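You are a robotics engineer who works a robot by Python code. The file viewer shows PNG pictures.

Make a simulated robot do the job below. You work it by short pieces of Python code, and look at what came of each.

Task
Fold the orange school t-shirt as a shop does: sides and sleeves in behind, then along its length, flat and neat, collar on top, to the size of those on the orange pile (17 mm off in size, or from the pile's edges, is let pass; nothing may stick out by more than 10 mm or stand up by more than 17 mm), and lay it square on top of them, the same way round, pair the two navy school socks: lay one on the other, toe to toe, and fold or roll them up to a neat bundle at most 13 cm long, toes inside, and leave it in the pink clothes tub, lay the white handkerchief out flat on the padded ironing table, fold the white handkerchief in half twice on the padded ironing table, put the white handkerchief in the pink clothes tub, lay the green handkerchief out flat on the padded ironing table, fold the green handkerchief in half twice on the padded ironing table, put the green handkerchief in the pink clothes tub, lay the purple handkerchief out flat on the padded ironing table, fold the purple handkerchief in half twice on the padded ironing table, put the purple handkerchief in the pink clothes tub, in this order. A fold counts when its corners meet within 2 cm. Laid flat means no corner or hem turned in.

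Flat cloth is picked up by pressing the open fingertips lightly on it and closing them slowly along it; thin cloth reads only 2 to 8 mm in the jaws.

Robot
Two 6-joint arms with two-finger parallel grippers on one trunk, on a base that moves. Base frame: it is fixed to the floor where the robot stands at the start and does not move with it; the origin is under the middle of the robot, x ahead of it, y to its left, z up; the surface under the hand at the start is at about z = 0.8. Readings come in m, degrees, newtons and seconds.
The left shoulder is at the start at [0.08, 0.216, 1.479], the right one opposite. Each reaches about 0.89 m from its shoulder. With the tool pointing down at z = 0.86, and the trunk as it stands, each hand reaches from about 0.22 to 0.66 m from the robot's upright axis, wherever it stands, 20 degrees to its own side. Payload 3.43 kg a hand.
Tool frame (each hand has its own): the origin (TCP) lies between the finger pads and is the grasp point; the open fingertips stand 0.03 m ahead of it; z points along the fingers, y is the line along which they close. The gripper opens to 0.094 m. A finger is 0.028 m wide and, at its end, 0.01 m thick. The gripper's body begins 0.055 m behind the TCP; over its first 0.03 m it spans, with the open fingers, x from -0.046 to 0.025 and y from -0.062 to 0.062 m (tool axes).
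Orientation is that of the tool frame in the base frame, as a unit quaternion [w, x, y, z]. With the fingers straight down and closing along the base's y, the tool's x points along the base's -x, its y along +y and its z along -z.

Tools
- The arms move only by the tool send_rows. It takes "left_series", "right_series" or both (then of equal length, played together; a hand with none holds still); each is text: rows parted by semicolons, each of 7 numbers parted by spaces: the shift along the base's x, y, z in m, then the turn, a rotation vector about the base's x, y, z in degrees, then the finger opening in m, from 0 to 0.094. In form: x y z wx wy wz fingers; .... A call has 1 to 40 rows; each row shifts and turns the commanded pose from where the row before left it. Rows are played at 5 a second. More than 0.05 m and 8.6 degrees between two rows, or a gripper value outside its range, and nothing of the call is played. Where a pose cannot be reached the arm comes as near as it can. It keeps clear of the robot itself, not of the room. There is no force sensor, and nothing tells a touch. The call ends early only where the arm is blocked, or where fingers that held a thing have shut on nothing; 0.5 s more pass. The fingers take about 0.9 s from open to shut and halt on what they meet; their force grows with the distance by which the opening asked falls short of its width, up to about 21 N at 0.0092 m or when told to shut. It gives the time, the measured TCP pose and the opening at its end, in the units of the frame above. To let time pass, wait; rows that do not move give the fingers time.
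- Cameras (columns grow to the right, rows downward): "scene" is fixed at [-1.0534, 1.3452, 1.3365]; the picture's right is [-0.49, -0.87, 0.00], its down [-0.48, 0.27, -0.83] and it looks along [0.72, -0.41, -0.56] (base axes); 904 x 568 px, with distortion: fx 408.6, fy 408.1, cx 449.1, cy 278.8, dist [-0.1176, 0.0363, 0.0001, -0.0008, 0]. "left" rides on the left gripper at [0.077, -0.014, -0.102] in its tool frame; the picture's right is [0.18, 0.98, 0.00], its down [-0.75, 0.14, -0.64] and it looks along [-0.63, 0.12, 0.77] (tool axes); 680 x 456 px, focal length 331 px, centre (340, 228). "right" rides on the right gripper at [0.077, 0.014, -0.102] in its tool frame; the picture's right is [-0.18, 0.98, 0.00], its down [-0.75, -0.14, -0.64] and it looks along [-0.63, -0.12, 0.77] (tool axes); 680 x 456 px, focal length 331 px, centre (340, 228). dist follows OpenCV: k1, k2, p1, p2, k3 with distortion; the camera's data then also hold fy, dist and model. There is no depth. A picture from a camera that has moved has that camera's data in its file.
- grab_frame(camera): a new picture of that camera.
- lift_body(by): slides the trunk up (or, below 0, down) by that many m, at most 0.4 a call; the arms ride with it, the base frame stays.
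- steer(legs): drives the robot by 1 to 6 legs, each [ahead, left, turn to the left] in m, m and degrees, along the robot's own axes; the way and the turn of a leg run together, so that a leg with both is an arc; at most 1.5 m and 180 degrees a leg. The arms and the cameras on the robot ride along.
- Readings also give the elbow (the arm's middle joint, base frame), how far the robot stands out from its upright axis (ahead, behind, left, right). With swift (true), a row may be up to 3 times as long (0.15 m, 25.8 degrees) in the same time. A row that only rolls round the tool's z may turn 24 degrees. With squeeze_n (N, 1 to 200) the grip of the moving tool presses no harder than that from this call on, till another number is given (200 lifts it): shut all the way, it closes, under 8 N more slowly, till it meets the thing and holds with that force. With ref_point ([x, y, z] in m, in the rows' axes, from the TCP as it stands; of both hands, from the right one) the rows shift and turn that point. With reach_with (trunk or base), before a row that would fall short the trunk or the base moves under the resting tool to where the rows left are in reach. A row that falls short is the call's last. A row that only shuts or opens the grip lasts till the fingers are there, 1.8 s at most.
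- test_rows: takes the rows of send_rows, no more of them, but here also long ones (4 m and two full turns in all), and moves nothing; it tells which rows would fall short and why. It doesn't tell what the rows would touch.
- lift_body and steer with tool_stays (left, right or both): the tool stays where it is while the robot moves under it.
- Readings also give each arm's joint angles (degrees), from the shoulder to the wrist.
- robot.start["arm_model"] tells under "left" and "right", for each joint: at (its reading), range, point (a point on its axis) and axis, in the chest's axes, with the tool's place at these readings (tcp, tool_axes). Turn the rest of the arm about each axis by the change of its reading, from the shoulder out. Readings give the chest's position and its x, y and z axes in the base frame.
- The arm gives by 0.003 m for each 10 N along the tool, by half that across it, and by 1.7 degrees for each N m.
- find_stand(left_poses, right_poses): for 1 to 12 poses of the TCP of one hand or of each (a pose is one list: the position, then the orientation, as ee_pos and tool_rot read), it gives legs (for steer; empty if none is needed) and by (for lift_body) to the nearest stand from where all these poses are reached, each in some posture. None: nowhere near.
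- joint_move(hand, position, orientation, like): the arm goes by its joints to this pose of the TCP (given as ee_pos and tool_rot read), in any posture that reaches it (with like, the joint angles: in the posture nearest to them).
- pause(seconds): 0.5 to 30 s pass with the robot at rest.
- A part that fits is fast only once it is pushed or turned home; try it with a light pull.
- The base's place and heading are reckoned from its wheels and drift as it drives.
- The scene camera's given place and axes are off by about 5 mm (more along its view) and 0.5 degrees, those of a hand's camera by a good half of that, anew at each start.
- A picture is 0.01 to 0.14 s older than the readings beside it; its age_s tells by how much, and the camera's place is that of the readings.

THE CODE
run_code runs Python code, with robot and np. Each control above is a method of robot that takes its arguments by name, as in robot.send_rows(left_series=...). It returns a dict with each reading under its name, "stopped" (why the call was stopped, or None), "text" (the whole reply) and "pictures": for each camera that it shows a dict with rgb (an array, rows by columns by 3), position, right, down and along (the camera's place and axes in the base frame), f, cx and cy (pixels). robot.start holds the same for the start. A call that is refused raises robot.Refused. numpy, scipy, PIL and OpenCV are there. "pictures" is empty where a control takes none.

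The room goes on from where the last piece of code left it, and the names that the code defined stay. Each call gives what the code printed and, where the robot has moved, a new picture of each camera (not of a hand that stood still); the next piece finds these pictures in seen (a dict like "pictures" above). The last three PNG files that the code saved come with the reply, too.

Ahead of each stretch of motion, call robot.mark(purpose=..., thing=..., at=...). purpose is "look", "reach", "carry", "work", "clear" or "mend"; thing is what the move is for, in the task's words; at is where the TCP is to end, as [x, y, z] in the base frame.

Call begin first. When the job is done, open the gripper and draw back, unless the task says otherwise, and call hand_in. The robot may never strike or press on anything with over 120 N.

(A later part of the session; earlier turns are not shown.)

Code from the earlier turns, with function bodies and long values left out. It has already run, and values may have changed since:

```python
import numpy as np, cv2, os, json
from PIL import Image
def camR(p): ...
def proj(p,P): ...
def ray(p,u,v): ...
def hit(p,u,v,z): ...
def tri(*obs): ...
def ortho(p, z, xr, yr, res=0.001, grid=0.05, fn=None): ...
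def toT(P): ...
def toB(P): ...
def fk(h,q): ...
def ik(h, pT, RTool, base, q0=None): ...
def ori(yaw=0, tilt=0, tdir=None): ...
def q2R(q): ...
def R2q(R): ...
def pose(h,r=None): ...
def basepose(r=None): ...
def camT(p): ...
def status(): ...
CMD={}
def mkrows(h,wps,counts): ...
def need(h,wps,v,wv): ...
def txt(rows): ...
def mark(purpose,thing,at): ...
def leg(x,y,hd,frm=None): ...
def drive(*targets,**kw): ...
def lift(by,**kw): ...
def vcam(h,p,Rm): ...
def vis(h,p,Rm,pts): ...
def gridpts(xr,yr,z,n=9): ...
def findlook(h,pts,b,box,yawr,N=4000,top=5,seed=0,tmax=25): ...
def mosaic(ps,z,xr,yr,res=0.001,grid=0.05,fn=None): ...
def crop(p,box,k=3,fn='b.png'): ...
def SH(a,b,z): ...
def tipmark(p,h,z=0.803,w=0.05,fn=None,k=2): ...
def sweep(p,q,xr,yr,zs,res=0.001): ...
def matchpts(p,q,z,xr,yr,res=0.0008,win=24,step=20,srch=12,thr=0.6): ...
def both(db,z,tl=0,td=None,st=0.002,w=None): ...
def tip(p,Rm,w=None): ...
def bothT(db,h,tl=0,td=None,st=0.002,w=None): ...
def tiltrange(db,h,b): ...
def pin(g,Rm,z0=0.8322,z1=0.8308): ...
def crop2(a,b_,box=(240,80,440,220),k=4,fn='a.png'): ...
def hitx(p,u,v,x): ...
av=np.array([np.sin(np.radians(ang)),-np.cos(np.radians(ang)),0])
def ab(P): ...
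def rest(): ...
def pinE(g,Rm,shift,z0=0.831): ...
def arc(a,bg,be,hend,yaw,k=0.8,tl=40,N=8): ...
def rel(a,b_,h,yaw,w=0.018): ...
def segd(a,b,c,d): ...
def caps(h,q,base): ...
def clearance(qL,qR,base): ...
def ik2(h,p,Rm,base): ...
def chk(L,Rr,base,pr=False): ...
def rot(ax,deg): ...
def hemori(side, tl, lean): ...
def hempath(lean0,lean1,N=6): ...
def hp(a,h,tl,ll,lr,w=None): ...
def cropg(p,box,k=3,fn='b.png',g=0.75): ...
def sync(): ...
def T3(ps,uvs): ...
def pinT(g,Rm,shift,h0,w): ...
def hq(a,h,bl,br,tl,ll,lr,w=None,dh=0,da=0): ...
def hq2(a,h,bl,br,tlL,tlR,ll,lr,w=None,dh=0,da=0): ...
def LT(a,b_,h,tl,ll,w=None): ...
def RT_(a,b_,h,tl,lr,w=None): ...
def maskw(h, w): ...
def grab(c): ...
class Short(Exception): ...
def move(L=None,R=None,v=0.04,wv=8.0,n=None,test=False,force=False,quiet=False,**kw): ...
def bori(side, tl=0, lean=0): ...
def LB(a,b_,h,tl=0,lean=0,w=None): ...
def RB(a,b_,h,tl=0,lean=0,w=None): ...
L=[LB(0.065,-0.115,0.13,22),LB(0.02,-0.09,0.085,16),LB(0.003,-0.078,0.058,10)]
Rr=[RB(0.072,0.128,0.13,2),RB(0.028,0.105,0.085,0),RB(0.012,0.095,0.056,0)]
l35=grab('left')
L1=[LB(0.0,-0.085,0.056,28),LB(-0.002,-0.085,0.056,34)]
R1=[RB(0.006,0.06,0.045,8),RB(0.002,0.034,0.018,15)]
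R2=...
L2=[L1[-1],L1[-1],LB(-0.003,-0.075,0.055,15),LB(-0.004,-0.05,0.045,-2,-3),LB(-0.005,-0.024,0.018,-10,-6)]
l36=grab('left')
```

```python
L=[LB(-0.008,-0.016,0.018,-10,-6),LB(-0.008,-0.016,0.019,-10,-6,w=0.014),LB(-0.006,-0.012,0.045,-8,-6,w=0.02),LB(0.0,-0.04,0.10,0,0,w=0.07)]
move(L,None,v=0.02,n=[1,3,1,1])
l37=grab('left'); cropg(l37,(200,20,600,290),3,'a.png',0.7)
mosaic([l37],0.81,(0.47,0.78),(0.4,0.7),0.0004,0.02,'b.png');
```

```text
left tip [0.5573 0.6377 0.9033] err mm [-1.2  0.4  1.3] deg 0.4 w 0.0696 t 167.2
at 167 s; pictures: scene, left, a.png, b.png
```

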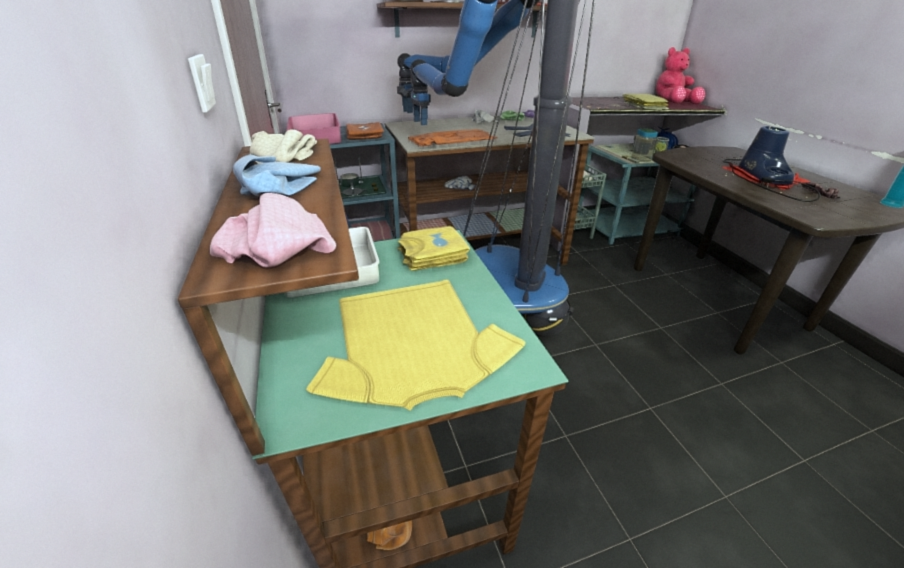

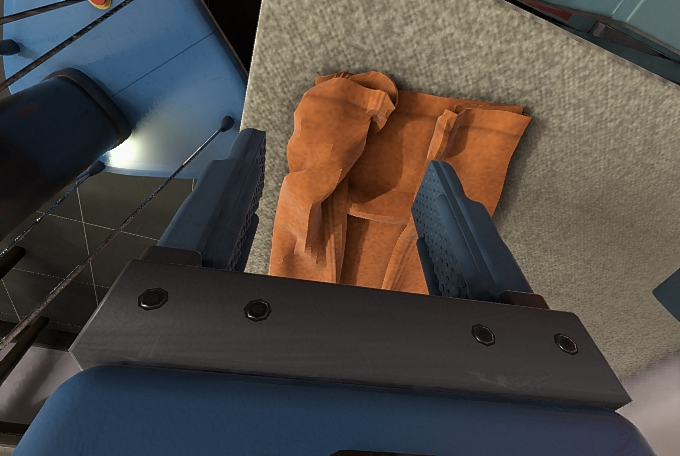

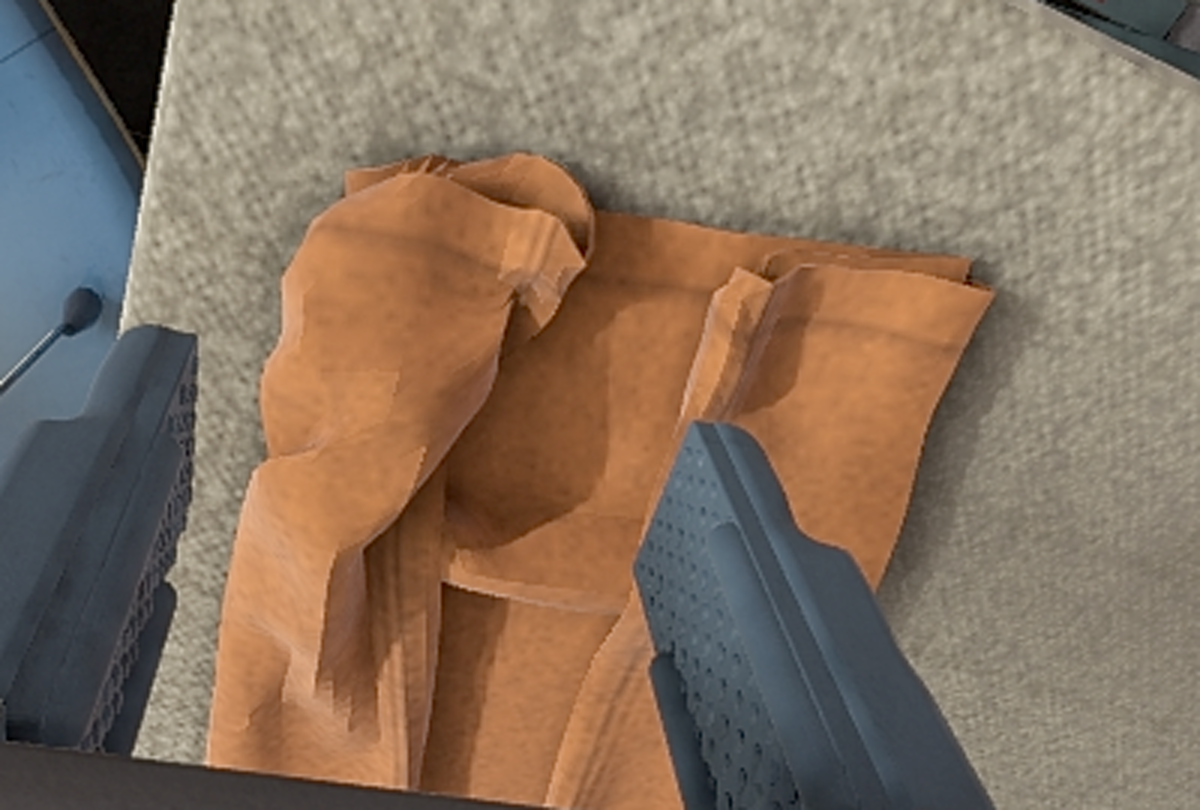

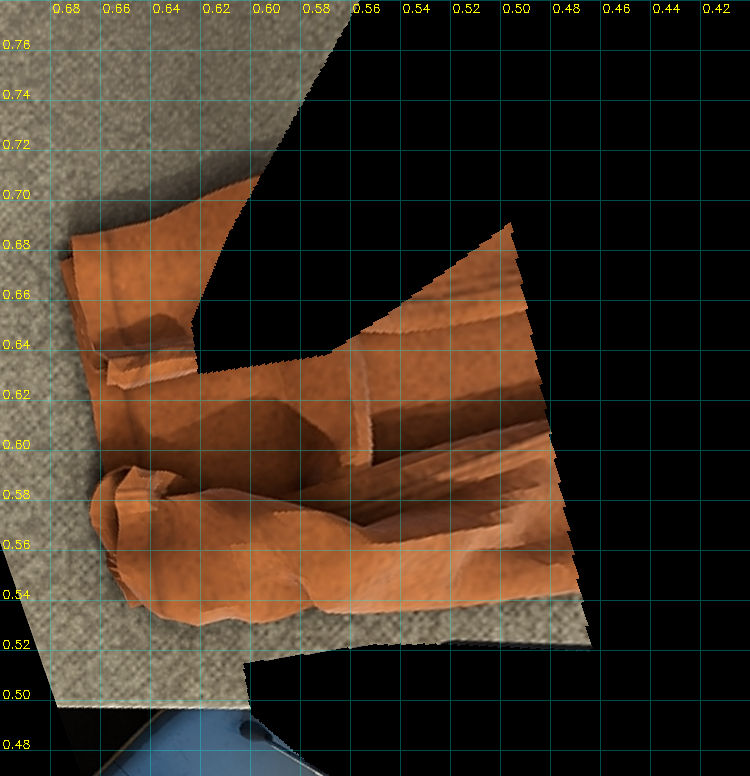

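```python
mark('reach','orange school t-shirt',SH(0.0,0.075,0.835))
drive((0.12,0.285,44.5)); lift(-0.04)
L=[LT(-0.004,-0.055,0.06,-3,6,0.046)]; Rr=[RT_(-0.002,0.078,0.06,-3,0,0.046)]
print(chk(L,Rr,basepose()))
move(L,Rr,v=0.03)
l38=grab('left'); r38=grab('right')
Image.fromarray(np.hstack([tipmark(l38,'left',0.81,0.046)[:600,300:1100],tipmark(r38,'right',0.808,0.046)[:600,300:1100]])).save('a.png')
```

```text
left [0.5196 0.5709 0.9348] z-axis [ 0.003  0.005 -1.   ] yaw -82.2 w 0.0696 q [-35.2, 24.4, 0.0, 76.6, -0.1, -100.9, -91.3]
right [0.7321 0.578  0.9439] z-axis [-0.047 -0.008 -0.999] yaw 97.7 w 0.0402 q [0.6, 39.2, 0.0, 53.0, 1.5, -94.6, -54.0]
base [ 0.116   0.2795 44.4     1.4289] t 168.8 stopped None
left [0.5211 0.5735 0.8939] z-axis [ 0.001  0.002 -1.   ] yaw -82.2 w 0.0696 q [-35.2, 24.3, 0.0, 76.8, -0.1, -100.9, -91.3]
right [0.7343 0.5806 0.9028] z-axis [-0.048 -0.01  -0.999] yaw 97.7 w 0.0402 q [0.7, 39.3, 0.0, 52.9, 1.5, -94.6, -54.0]
base [ 0.1187  0.283  44.2     1.3892] t 169.9 stopped None
[(0, 0, 29)]
left tip [0.5427 0.6388 0.8613] err mm [-0.3 -0.3 -0.7] deg 0.2 w 0.0477 t 173.5
right tip [0.6746 0.6549 0.8615] err mm [-0.4 -1.3 -0.5] deg 0.3 w 0.0461 t 173.5
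at 174 s; pictures: scene, right, left, a.png
```

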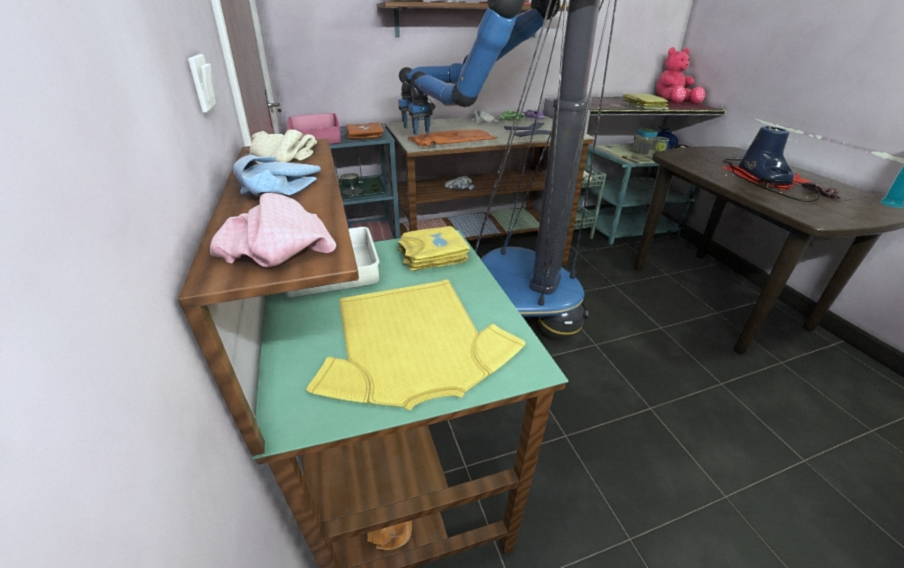

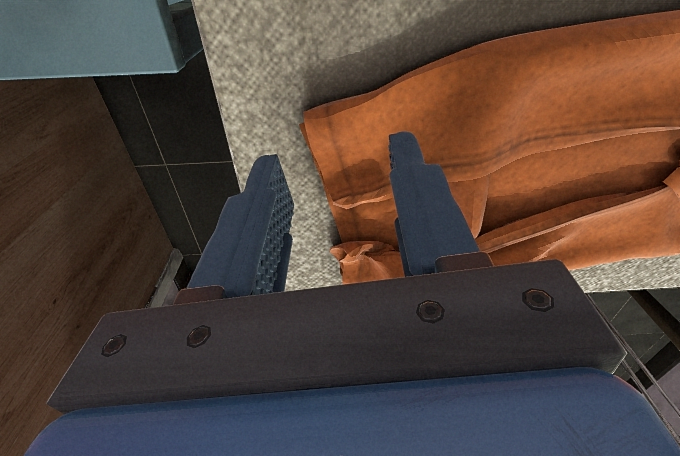

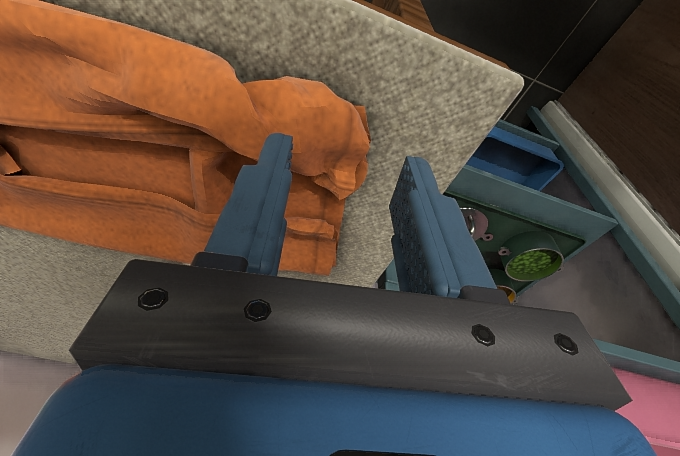

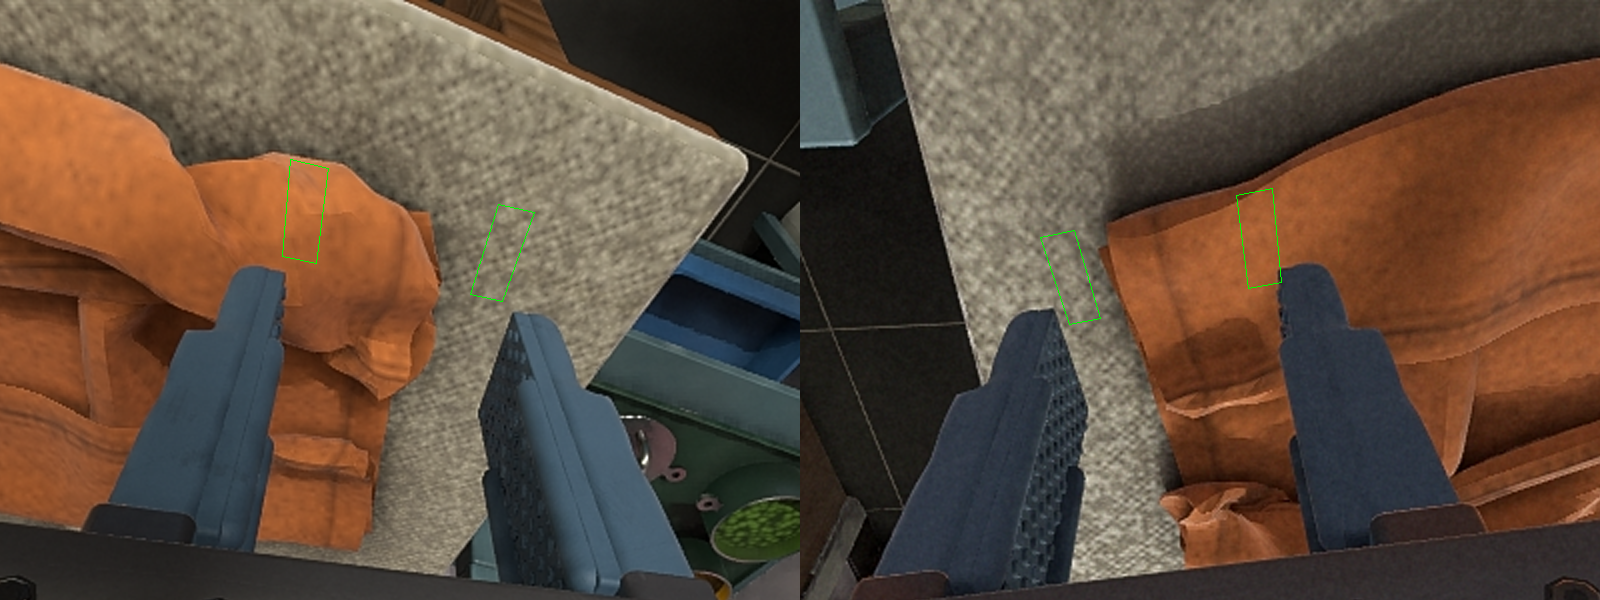

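```python
c1=ab(hit(l38,367,106,0.805)); c2=ab(hit(r38,300,125,0.806)); c3=ab(hit(r38,305,111,0.812)); print(c1,c2,c3,ab(hit(l38,340,220,0.806)))
sync()
bL,bR=-0.045,0.068; aL,aR=c1[0]+0.009,c2[0]+0.009
L=pinT(SH(aL,bL,0),hemori(-1,-3,8),0.018*av,0.0015,0.046); Rr=pinT(SH(aR,bR,0),hemori(1,-2,1),0.018*av,0.0002,0.046)
print(chk(L[:3],Rr[:3],basepose()))
move(L,Rr,v=0.015,n=[1,2,7,1])
l39=grab('left'); r39=grab('right'); crop2(l39,r39,(240,50,460,250),3.6)
```

```text
[-0.0126 -0.0644  0.805 ] [-0.0201  0.0834  0.806 ] [-0.0145  0.0927  0.812 ] [-0.0141  0.0248  0.806 ]
[(0, 0, 26), (0, 5, 31), (0, 0, 26)]
13 rows [3, 2, 7, 1] right hand would fall short: row 5 (row 5: the arm is stretched; short by 0.012 m and 0.0 degrees; another posture of the arm reaches the last pose; with reach_with the robot looks for a place from which the rows are in reach)
Traceback (most recent call last):
  File "code82", line 7, in <module>
    move(L,Rr,v=0.015,n=[1,2,7,1])
    ~~~~^^^^^^^^^^^^^^^^^^^^^^^^^^
  File "code69", line 15, in move
    if not ok and not force: raise Short()
                             ^^^^^^^^^^^^^
Short
at 174 s; pictures: scene
```

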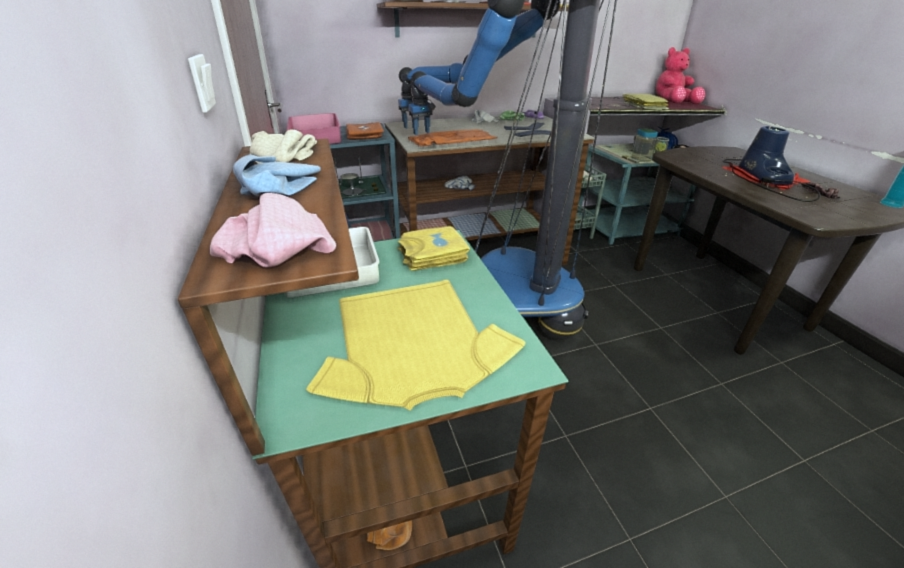

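```python
L=pinT(SH(aL,bL,0),hemori(-1,-3,8),0.018*av,0.0015,0.046); Rr=pinT(SH(aR,bR,0),hemori(1,0,-2),0.018*av,0.0,0.046)
print(chk(L[:3],Rr[:3],basepose()))
move(L,Rr,v=0.015,n=[1,2,7,1])
l39=grab('left'); r39=grab('right'); crop2(l39,r39,(240,50,460,250),3.6)
```

```text
[(0, 0, 19), (0, 0, 23), (0, 0, 18)]
left tip [0.556  0.6239 0.8065] err mm [0.2 1.5 2.9] deg 0.4 w 0.0085 t 176.4
right tip [0.666  0.649  0.8044] err mm [-0.3  3.   2.4] deg 0.3 w 0.0083 t 176.4
at 176 s; pictures: scene, right, left, a.png
```

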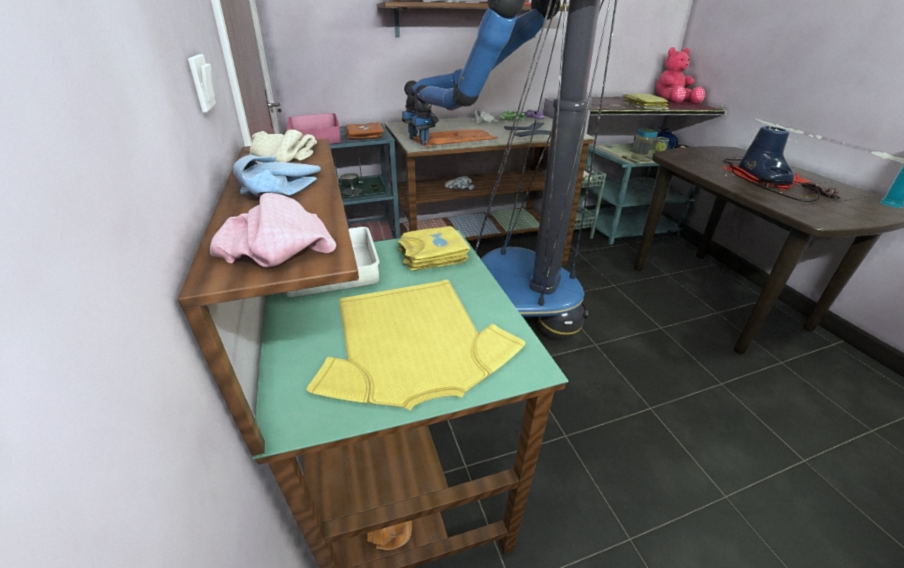

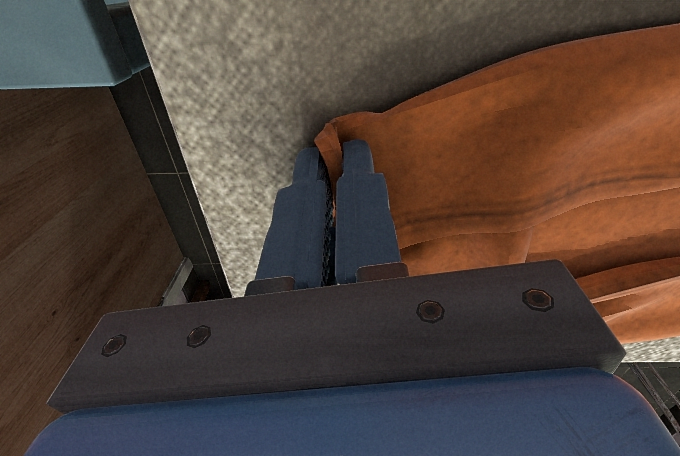

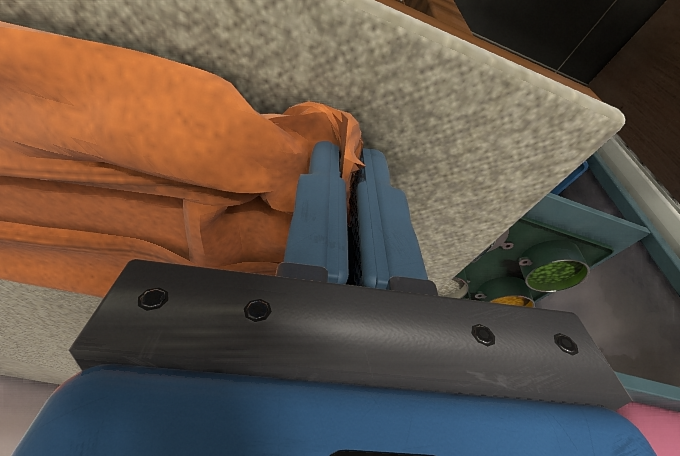

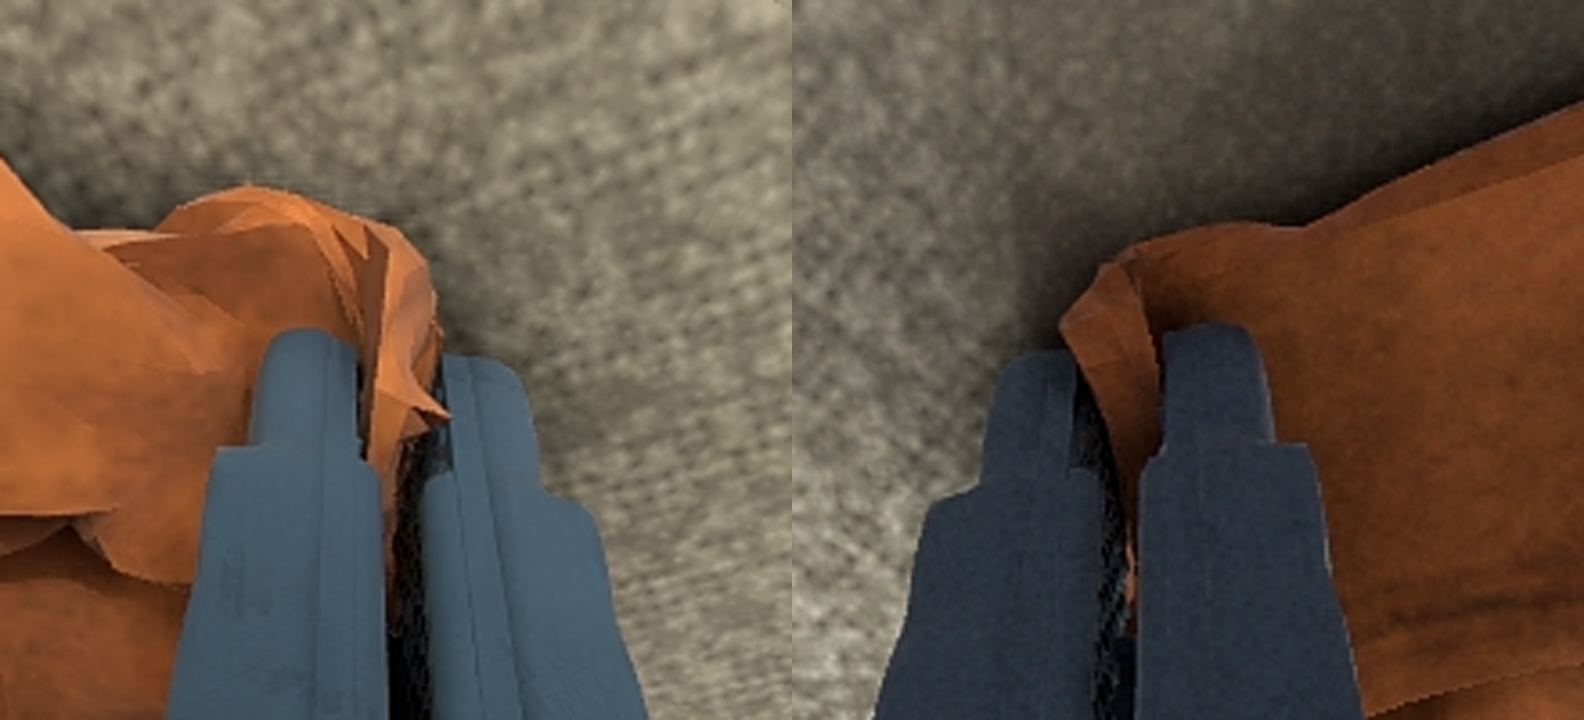

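```python
def hq3(a,h,tl,ll,lr,w=None,bl=-0.049,br=0.070,da=0.008):
    return LT(a+da,bl,h,tl,ll,w),RT_(a,br,h,tl,lr,w)
W=[hq3(0.007,0.035,0,8,-2),hq3(0.03,0.095,0,10,-1),hq3(0.075,0.145,4,13,1)]
L=[w[0] for w in W];Rr=[w[1] for w in W]
print(chk(L,Rr,basepose()))
mark('work','orange school t-shirt',SH(0.40,0.07,0.86))
move(L,Rr,v=0.02)
s4=grab('scene'); crop(s4,(395,75,515,155),10,'a.png')
```

```text
[(0, 0, 12), (0, 0, 13), (0, 0, 12)]
left tip [0.562  0.5541 0.947 ] err mm [0.6 0.4 0. ] deg 0.3 w 0.0070 t 178.9
right tip [0.6782 0.579  0.947 ] err mm [ 0.1  0.1 -0. ] deg 0.3 w 0.0080 t 178.9
at 179 s; pictures: scene, right, left, a.png
```

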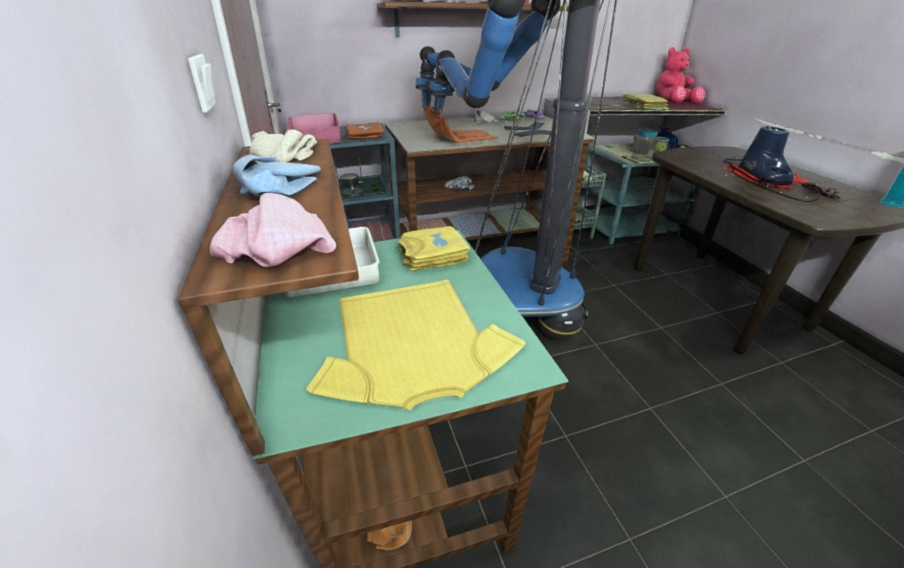

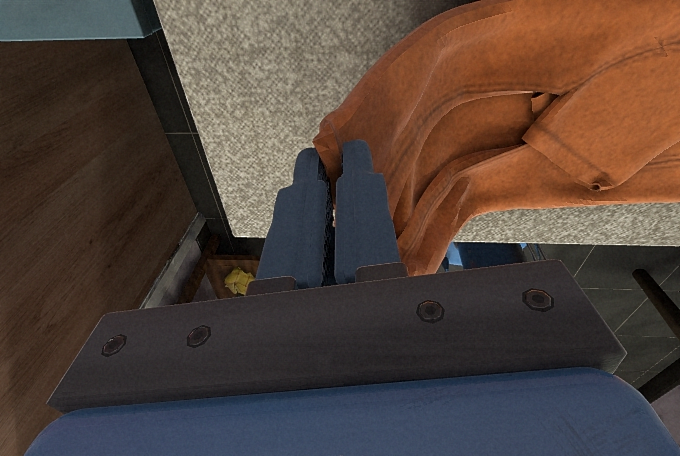

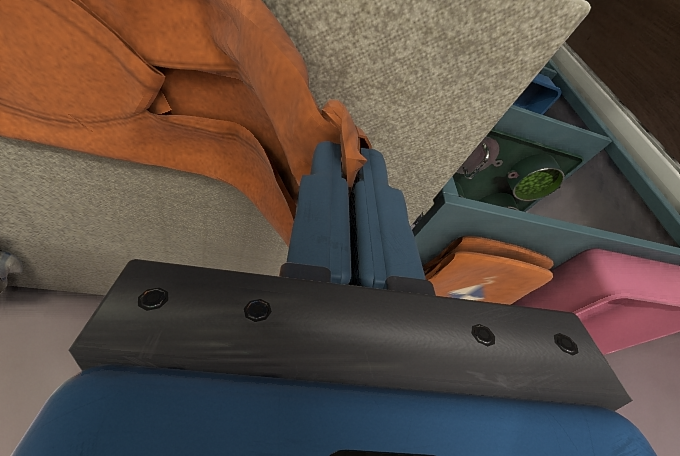

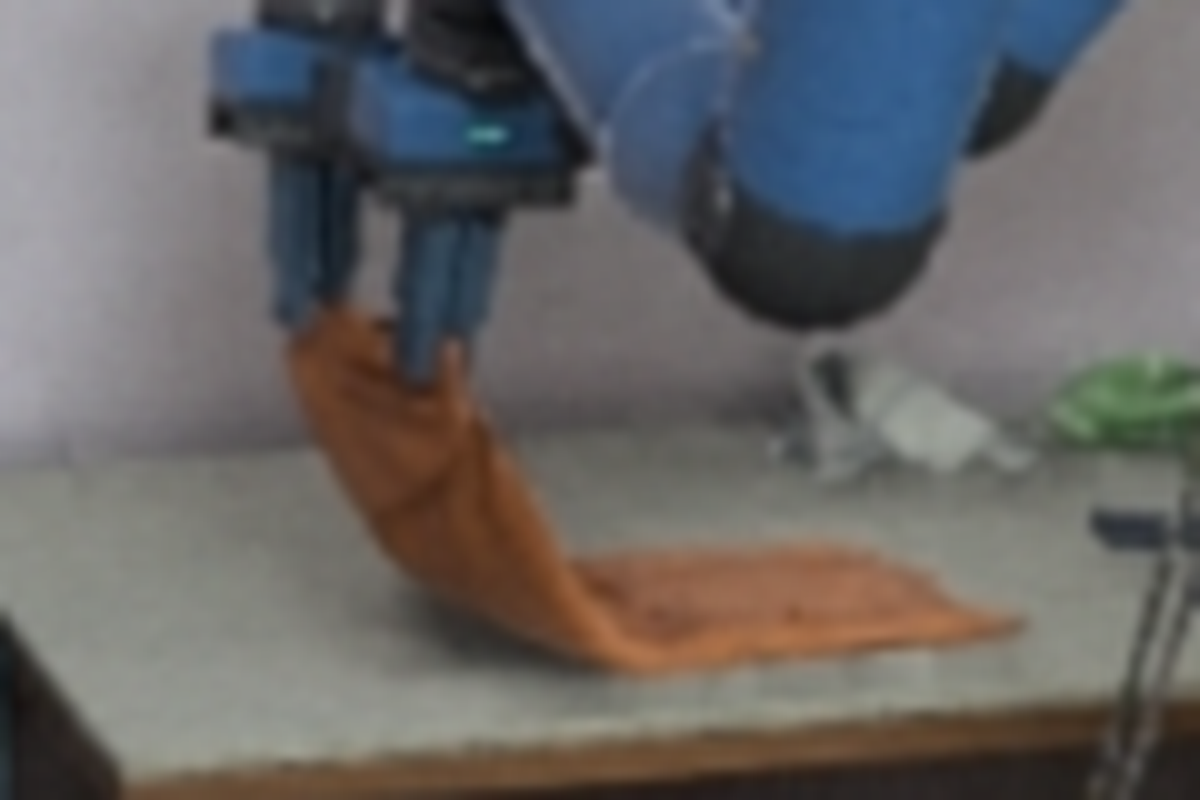

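```python
b=basepose(); D=0.25
drive((b[0]+D*av[0],b[1]+D*av[1],b[2]))
print(CMD['left'][2],CMD['right'][2],ab(pose('left')[0]),ab(pose('right')[0]))
l40=grab('left'); r40=grab('right'); s4=grab('scene'); crop(s4,(420,75,520,155),10,'a.png')
cropg(l40,(180,0,540,250),3,'b.png'); cropg(r40,(150,40,490,280),3,'c.png')
```

```text
left [0.5923 0.2995 0.9764] z-axis [ 0.211  0.097 -0.973] yaw 7.8 w 0.005 q [-39.9, 24.5, 0.0, 90.5, -4.7, -102.4, 1.6]
right [0.7162 0.3252 0.9772] z-axis [-0.028  0.066 -0.997] yaw -172.1 w 0.008 q [-2.3, 30.0, 0.0, 82.6, 4.1, -110.9, -140.0]
base [ 0.1557  0.033  44.3     1.3891] t 181.7 stopped None
0.0 0.0 [ 0.3391 -0.0552  0.9764] [0.3316 0.0711 0.9772]
at 182 s; pictures: scene, right, left, a.png, b.png, c.png
```

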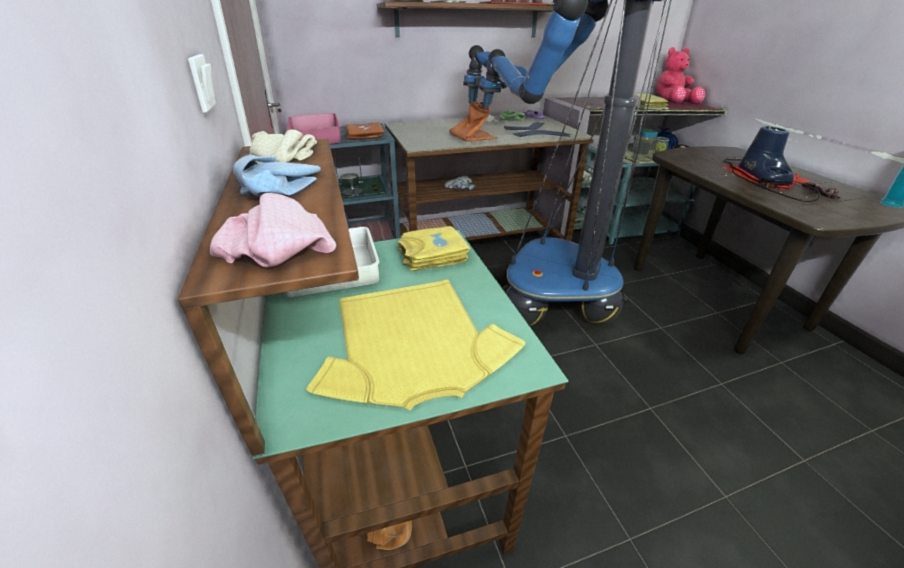

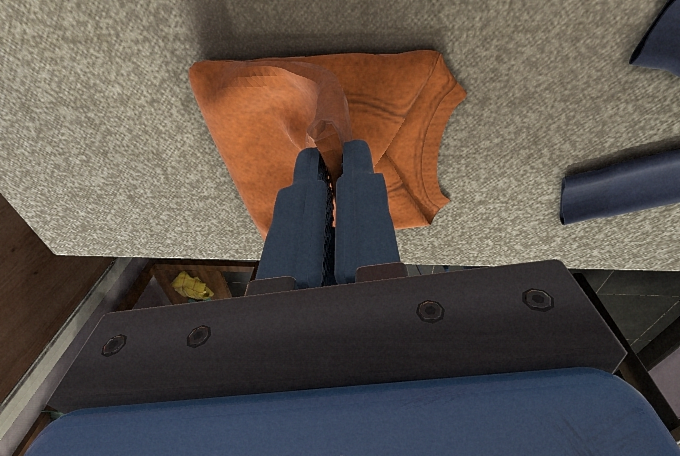

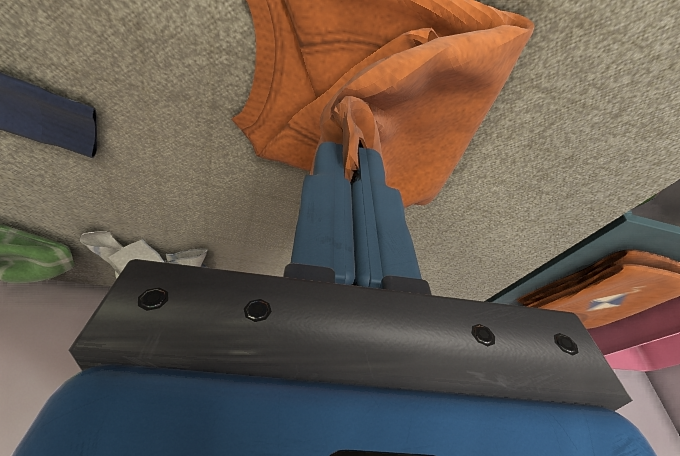

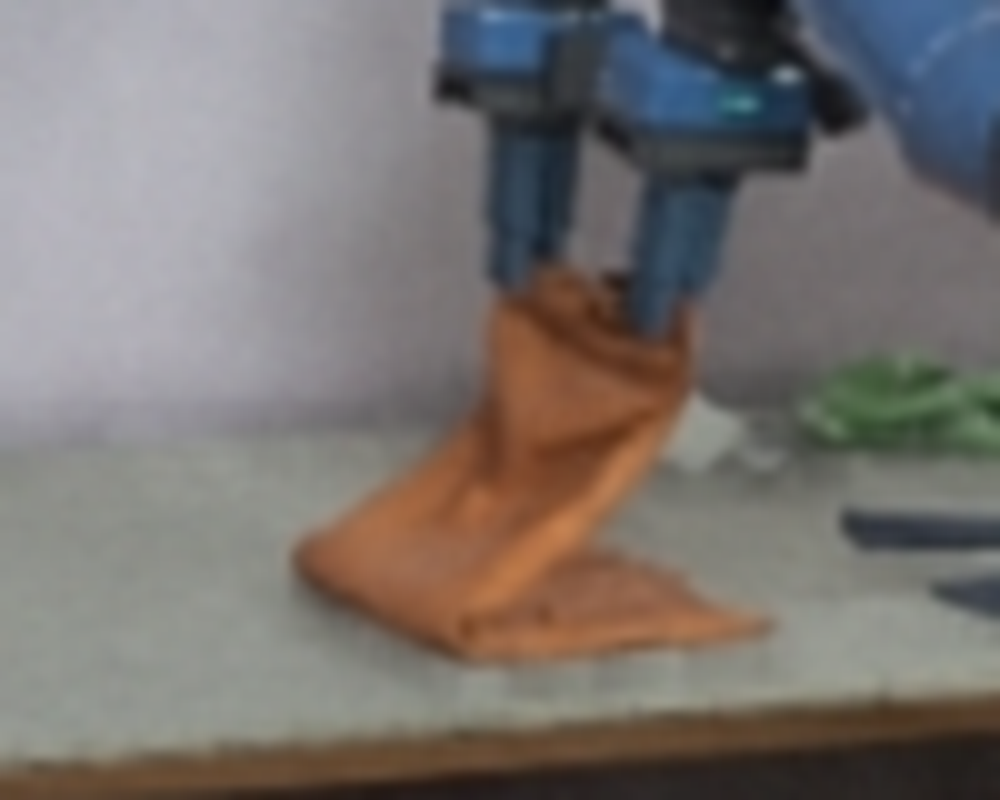

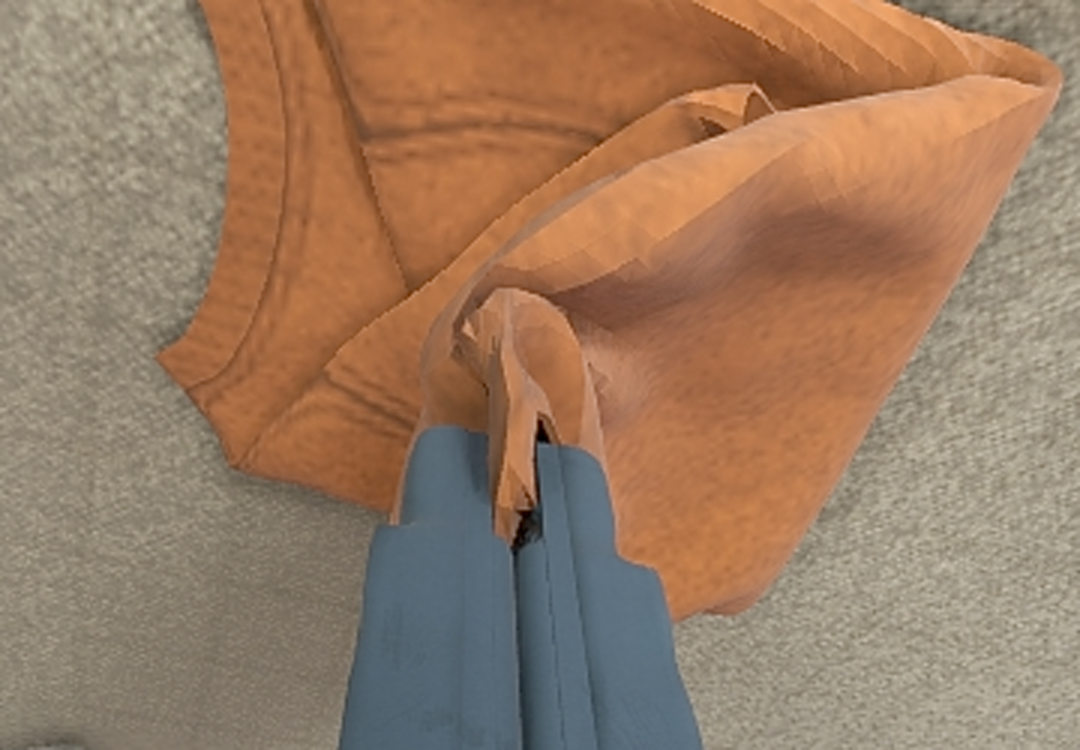

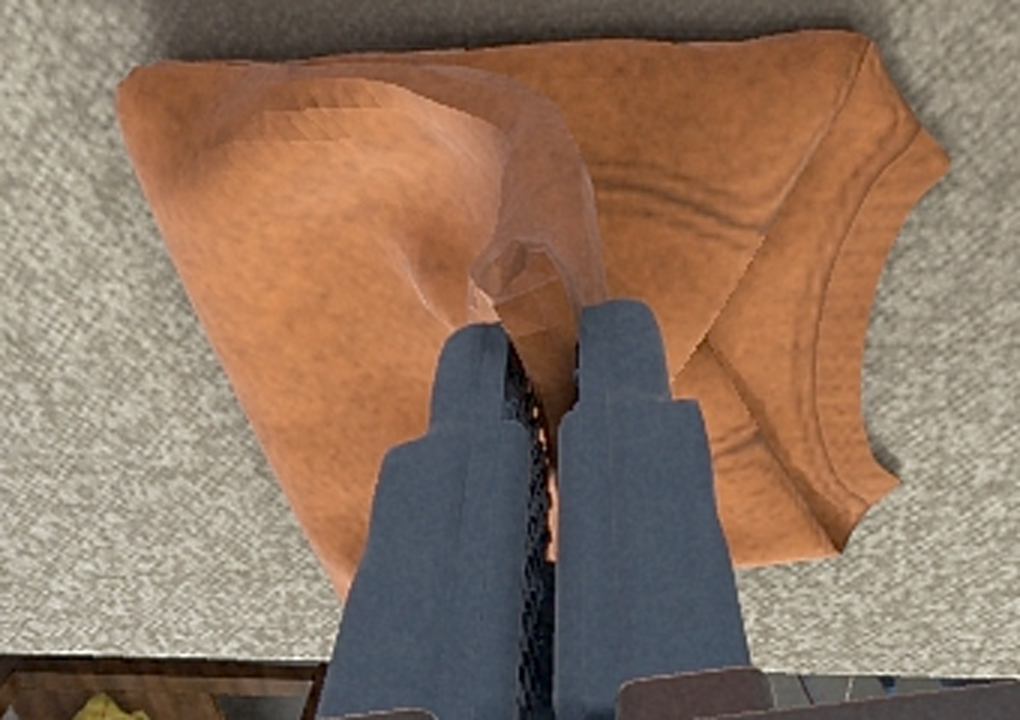

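```python
print('neck far',ab(tri((r40,466.5,94),(l40,232,120))[0]),ab(hit(r40,466.5,94,0.804)),'near',ab(hit(r40,450,201,0.804)))
print('shoulders',ab(hit(r40,440,52,0.81)),ab(hit(r40,430,224,0.81)),ab(hit(l40,258,156,0.81)),'neckline',ab(hit(r40,437,165,0.805)))
print('fold far',ab(tri((r40,189,68),(l40,428,202))[0]),ab(hit(r40,189,68,0.818)),'near',ab(hit(l40,533,25,0.818)))
print([ab(hit(r40,u,v,0.814)) for u,v in[(250,59),(320,55),(380,54)]])
b=basepose()
for ll,lr,tl in((13,5,22),(16,6,22),(18,8,22),(16,6,15),(20,8,25)):
    print(ll,lr,tl,chk([LT(0.385,-0.058,0.034,tl,ll)],[RT_(0.38,0.061,0.034,tl,lr)],b))
```

```text
neck far [0.4173 0.039  0.7991] [0.4166 0.0409 0.804 ] near [ 0.4063 -0.0644  0.804 ]
shoulders [0.3952 0.0769 0.81  ] [ 0.3856 -0.0871  0.81  ] [0.3936 0.068  0.81  ] neckline [ 0.3936 -0.02    0.805 ]
fold far [0.2105 0.1006 0.8171] [0.2115 0.1009 0.818 ] near [ 0.2087 -0.0813  0.818 ]
[array([0.2582, 0.0978, 0.814 ]), array([0.3102, 0.0912, 0.814 ]), array([0.3529, 0.0842, 0.814 ])]
13 5 22 [(0, 0, -7)]
16 6 22 [(0, 0, 1)]
18 8 22 [(0, 0, 6)]
16 6 15 [(0, 0, 9)]
20 8 25 [(0, 0, 8)]
at 182 s; pictures: none, as the robot has not moved
```

```python
def hq4(a,h,tl,ll,lr,bc,skew,w=None,half=0.0595):
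    return LT(a-skew,bc-half,h,tl,ll,w),RT_(a+skew,bc+half,h,tl,lr,w)
W=[hq4(0.26,0.155,0,12,1,0.01,-0.002),hq4(0.19,0.155,-3,11,-1,0.01,0.0)]
L=[w[0] for w in W];Rr=[w[1] for w in W]
print(chk(L,Rr,basepose()))
move(L,Rr,v=0.025)
l41=grab('left'); r41=grab('right'); s4=grab('scene'); crop(s4,(420,75,520,155),10,'a.png')
```

```text
[(0, 0, 28), (0, 0, 35)]
left tip [0.577  0.4497 0.9566] err mm [ 0.4  1.8 -0.4] deg 0.4 w 0.0050 t 184.2
right tip [0.6943 0.4673 0.9558] err mm [ 0.2  2.2 -1.2] deg 0.3 w 0.0078 t 184.2
at 184 s; pictures: scene, right, left, a.png
```

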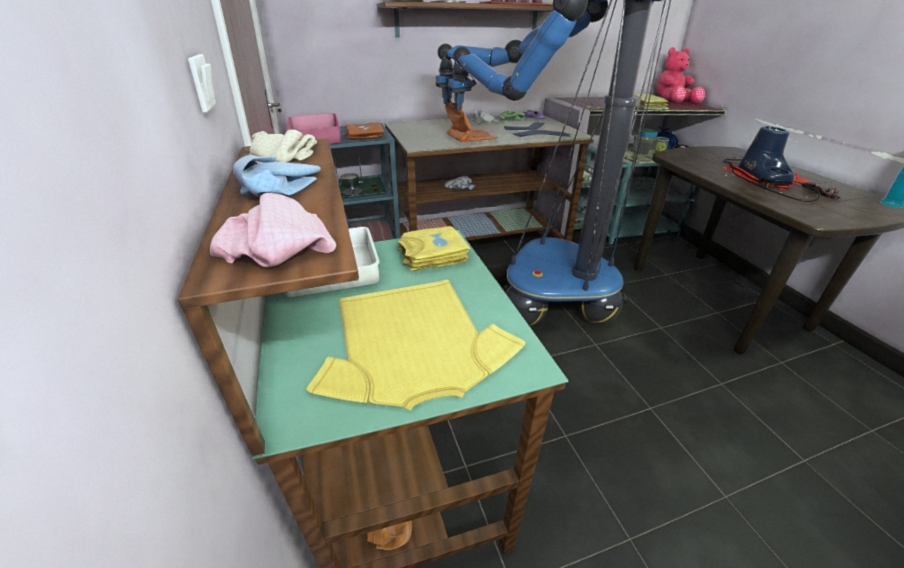

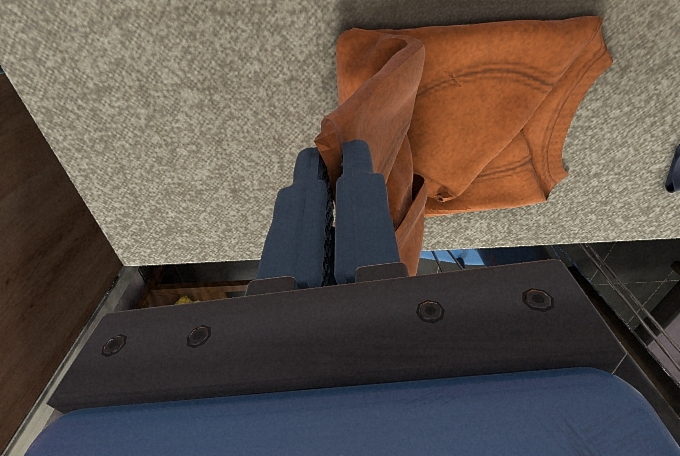

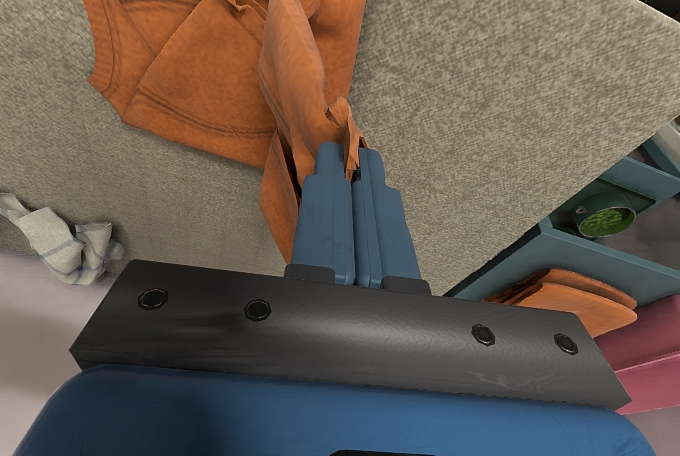

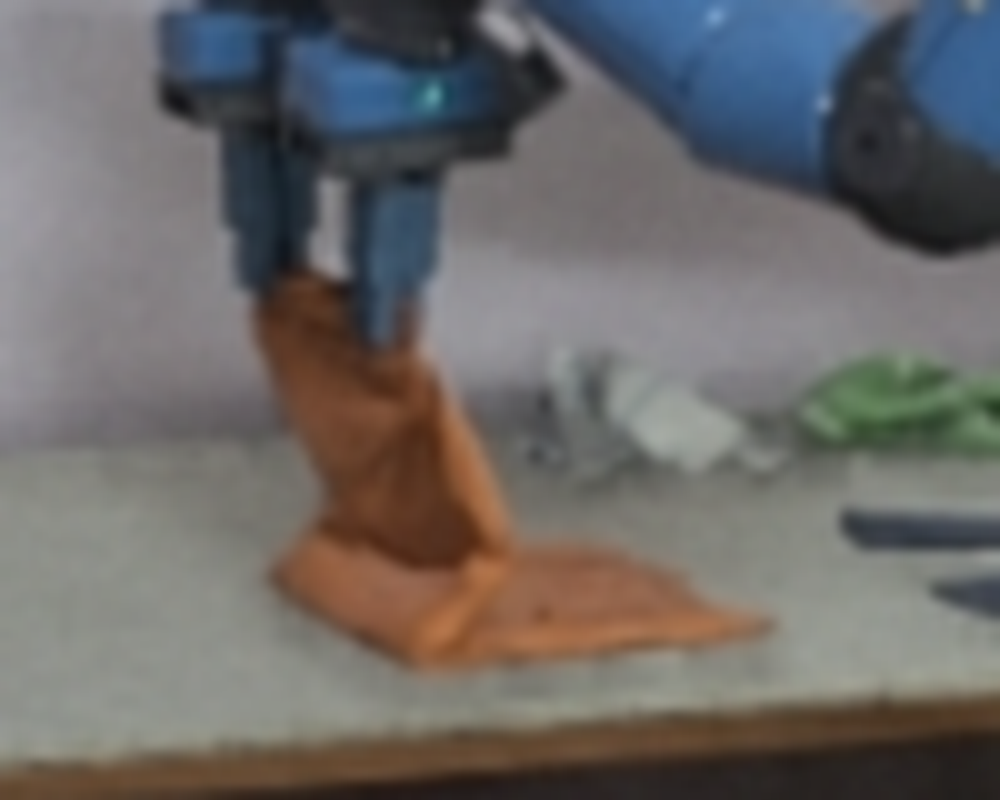

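```python
for z in(0.808,0.815):
    print(z,[ab(hit(r41,u,v,z)) for u,v in[(341,33),(336,70),(338,100)]],[ab(hit(l41,u,v,z)) for u,v in[(366,2),(356,50),(350,88)]])
print(ab(hit(r41,613,61,0.804)),ab(hit(r41,568,174,0.804)),ab(hit(l41,88,79,0.804)))
```

```text
0.808 [array([0.2023, 0.1033, 0.808 ]), array([0.1938, 0.0792, 0.808 ]), array([0.191 , 0.0563, 0.808 ])] [array([ 0.1888, -0.0744,  0.808 ]), array([ 0.1888, -0.0427,  0.808 ]), array([ 0.1872, -0.0126,  0.808 ])]
0.815 [array([0.2022, 0.1044, 0.815 ]), array([0.1939, 0.0809, 0.815 ]), array([0.1911, 0.0585, 0.815 ])] [array([ 0.1891, -0.0764,  0.815 ]), array([ 0.189 , -0.0455,  0.815 ]), array([ 0.1875, -0.0162,  0.815 ])]
[0.4164 0.0407 0.804 ] [ 0.4056 -0.0636  0.804 ] [0.4138 0.0331 0.804 ]
at 184 s; pictures: none, as the robot has not moved
```

```python
W=[hq4(0.245,0.172,3,12,1,0.008,0.002),hq4(0.305,0.14,8,14,3,0.002,0.004),hq4(0.352,0.088,14,16,5,-0.004,0.005),hq4(0.372,0.036,18,17,7,-0.007,0.005)]
L=[w[0] for w in W];Rr=[w[1] for w in W]
print(chk(L,Rr,basepose()))
move(L,Rr,v=0.02)
l42=grab('left'); r42=grab('right'); s4=grab('scene'); crop(s4,(430,85,520,155),10,'a.png')
```

```text
[(0, 0, 34), (0, 0, 35), (0, 0, 30), (0, 0, 24)]
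left tip [0.5858 0.2717 0.8372] err mm [ 0.5  1.5 -0.8] deg 0.2 w 0.0048 t 187.7
right tip [0.7045 0.2793 0.8364] err mm [ 0.1  1.7 -1.6] deg 0.1 w 0.0078 t 187.7
at 188 s; pictures: scene, right, left, a.png
```

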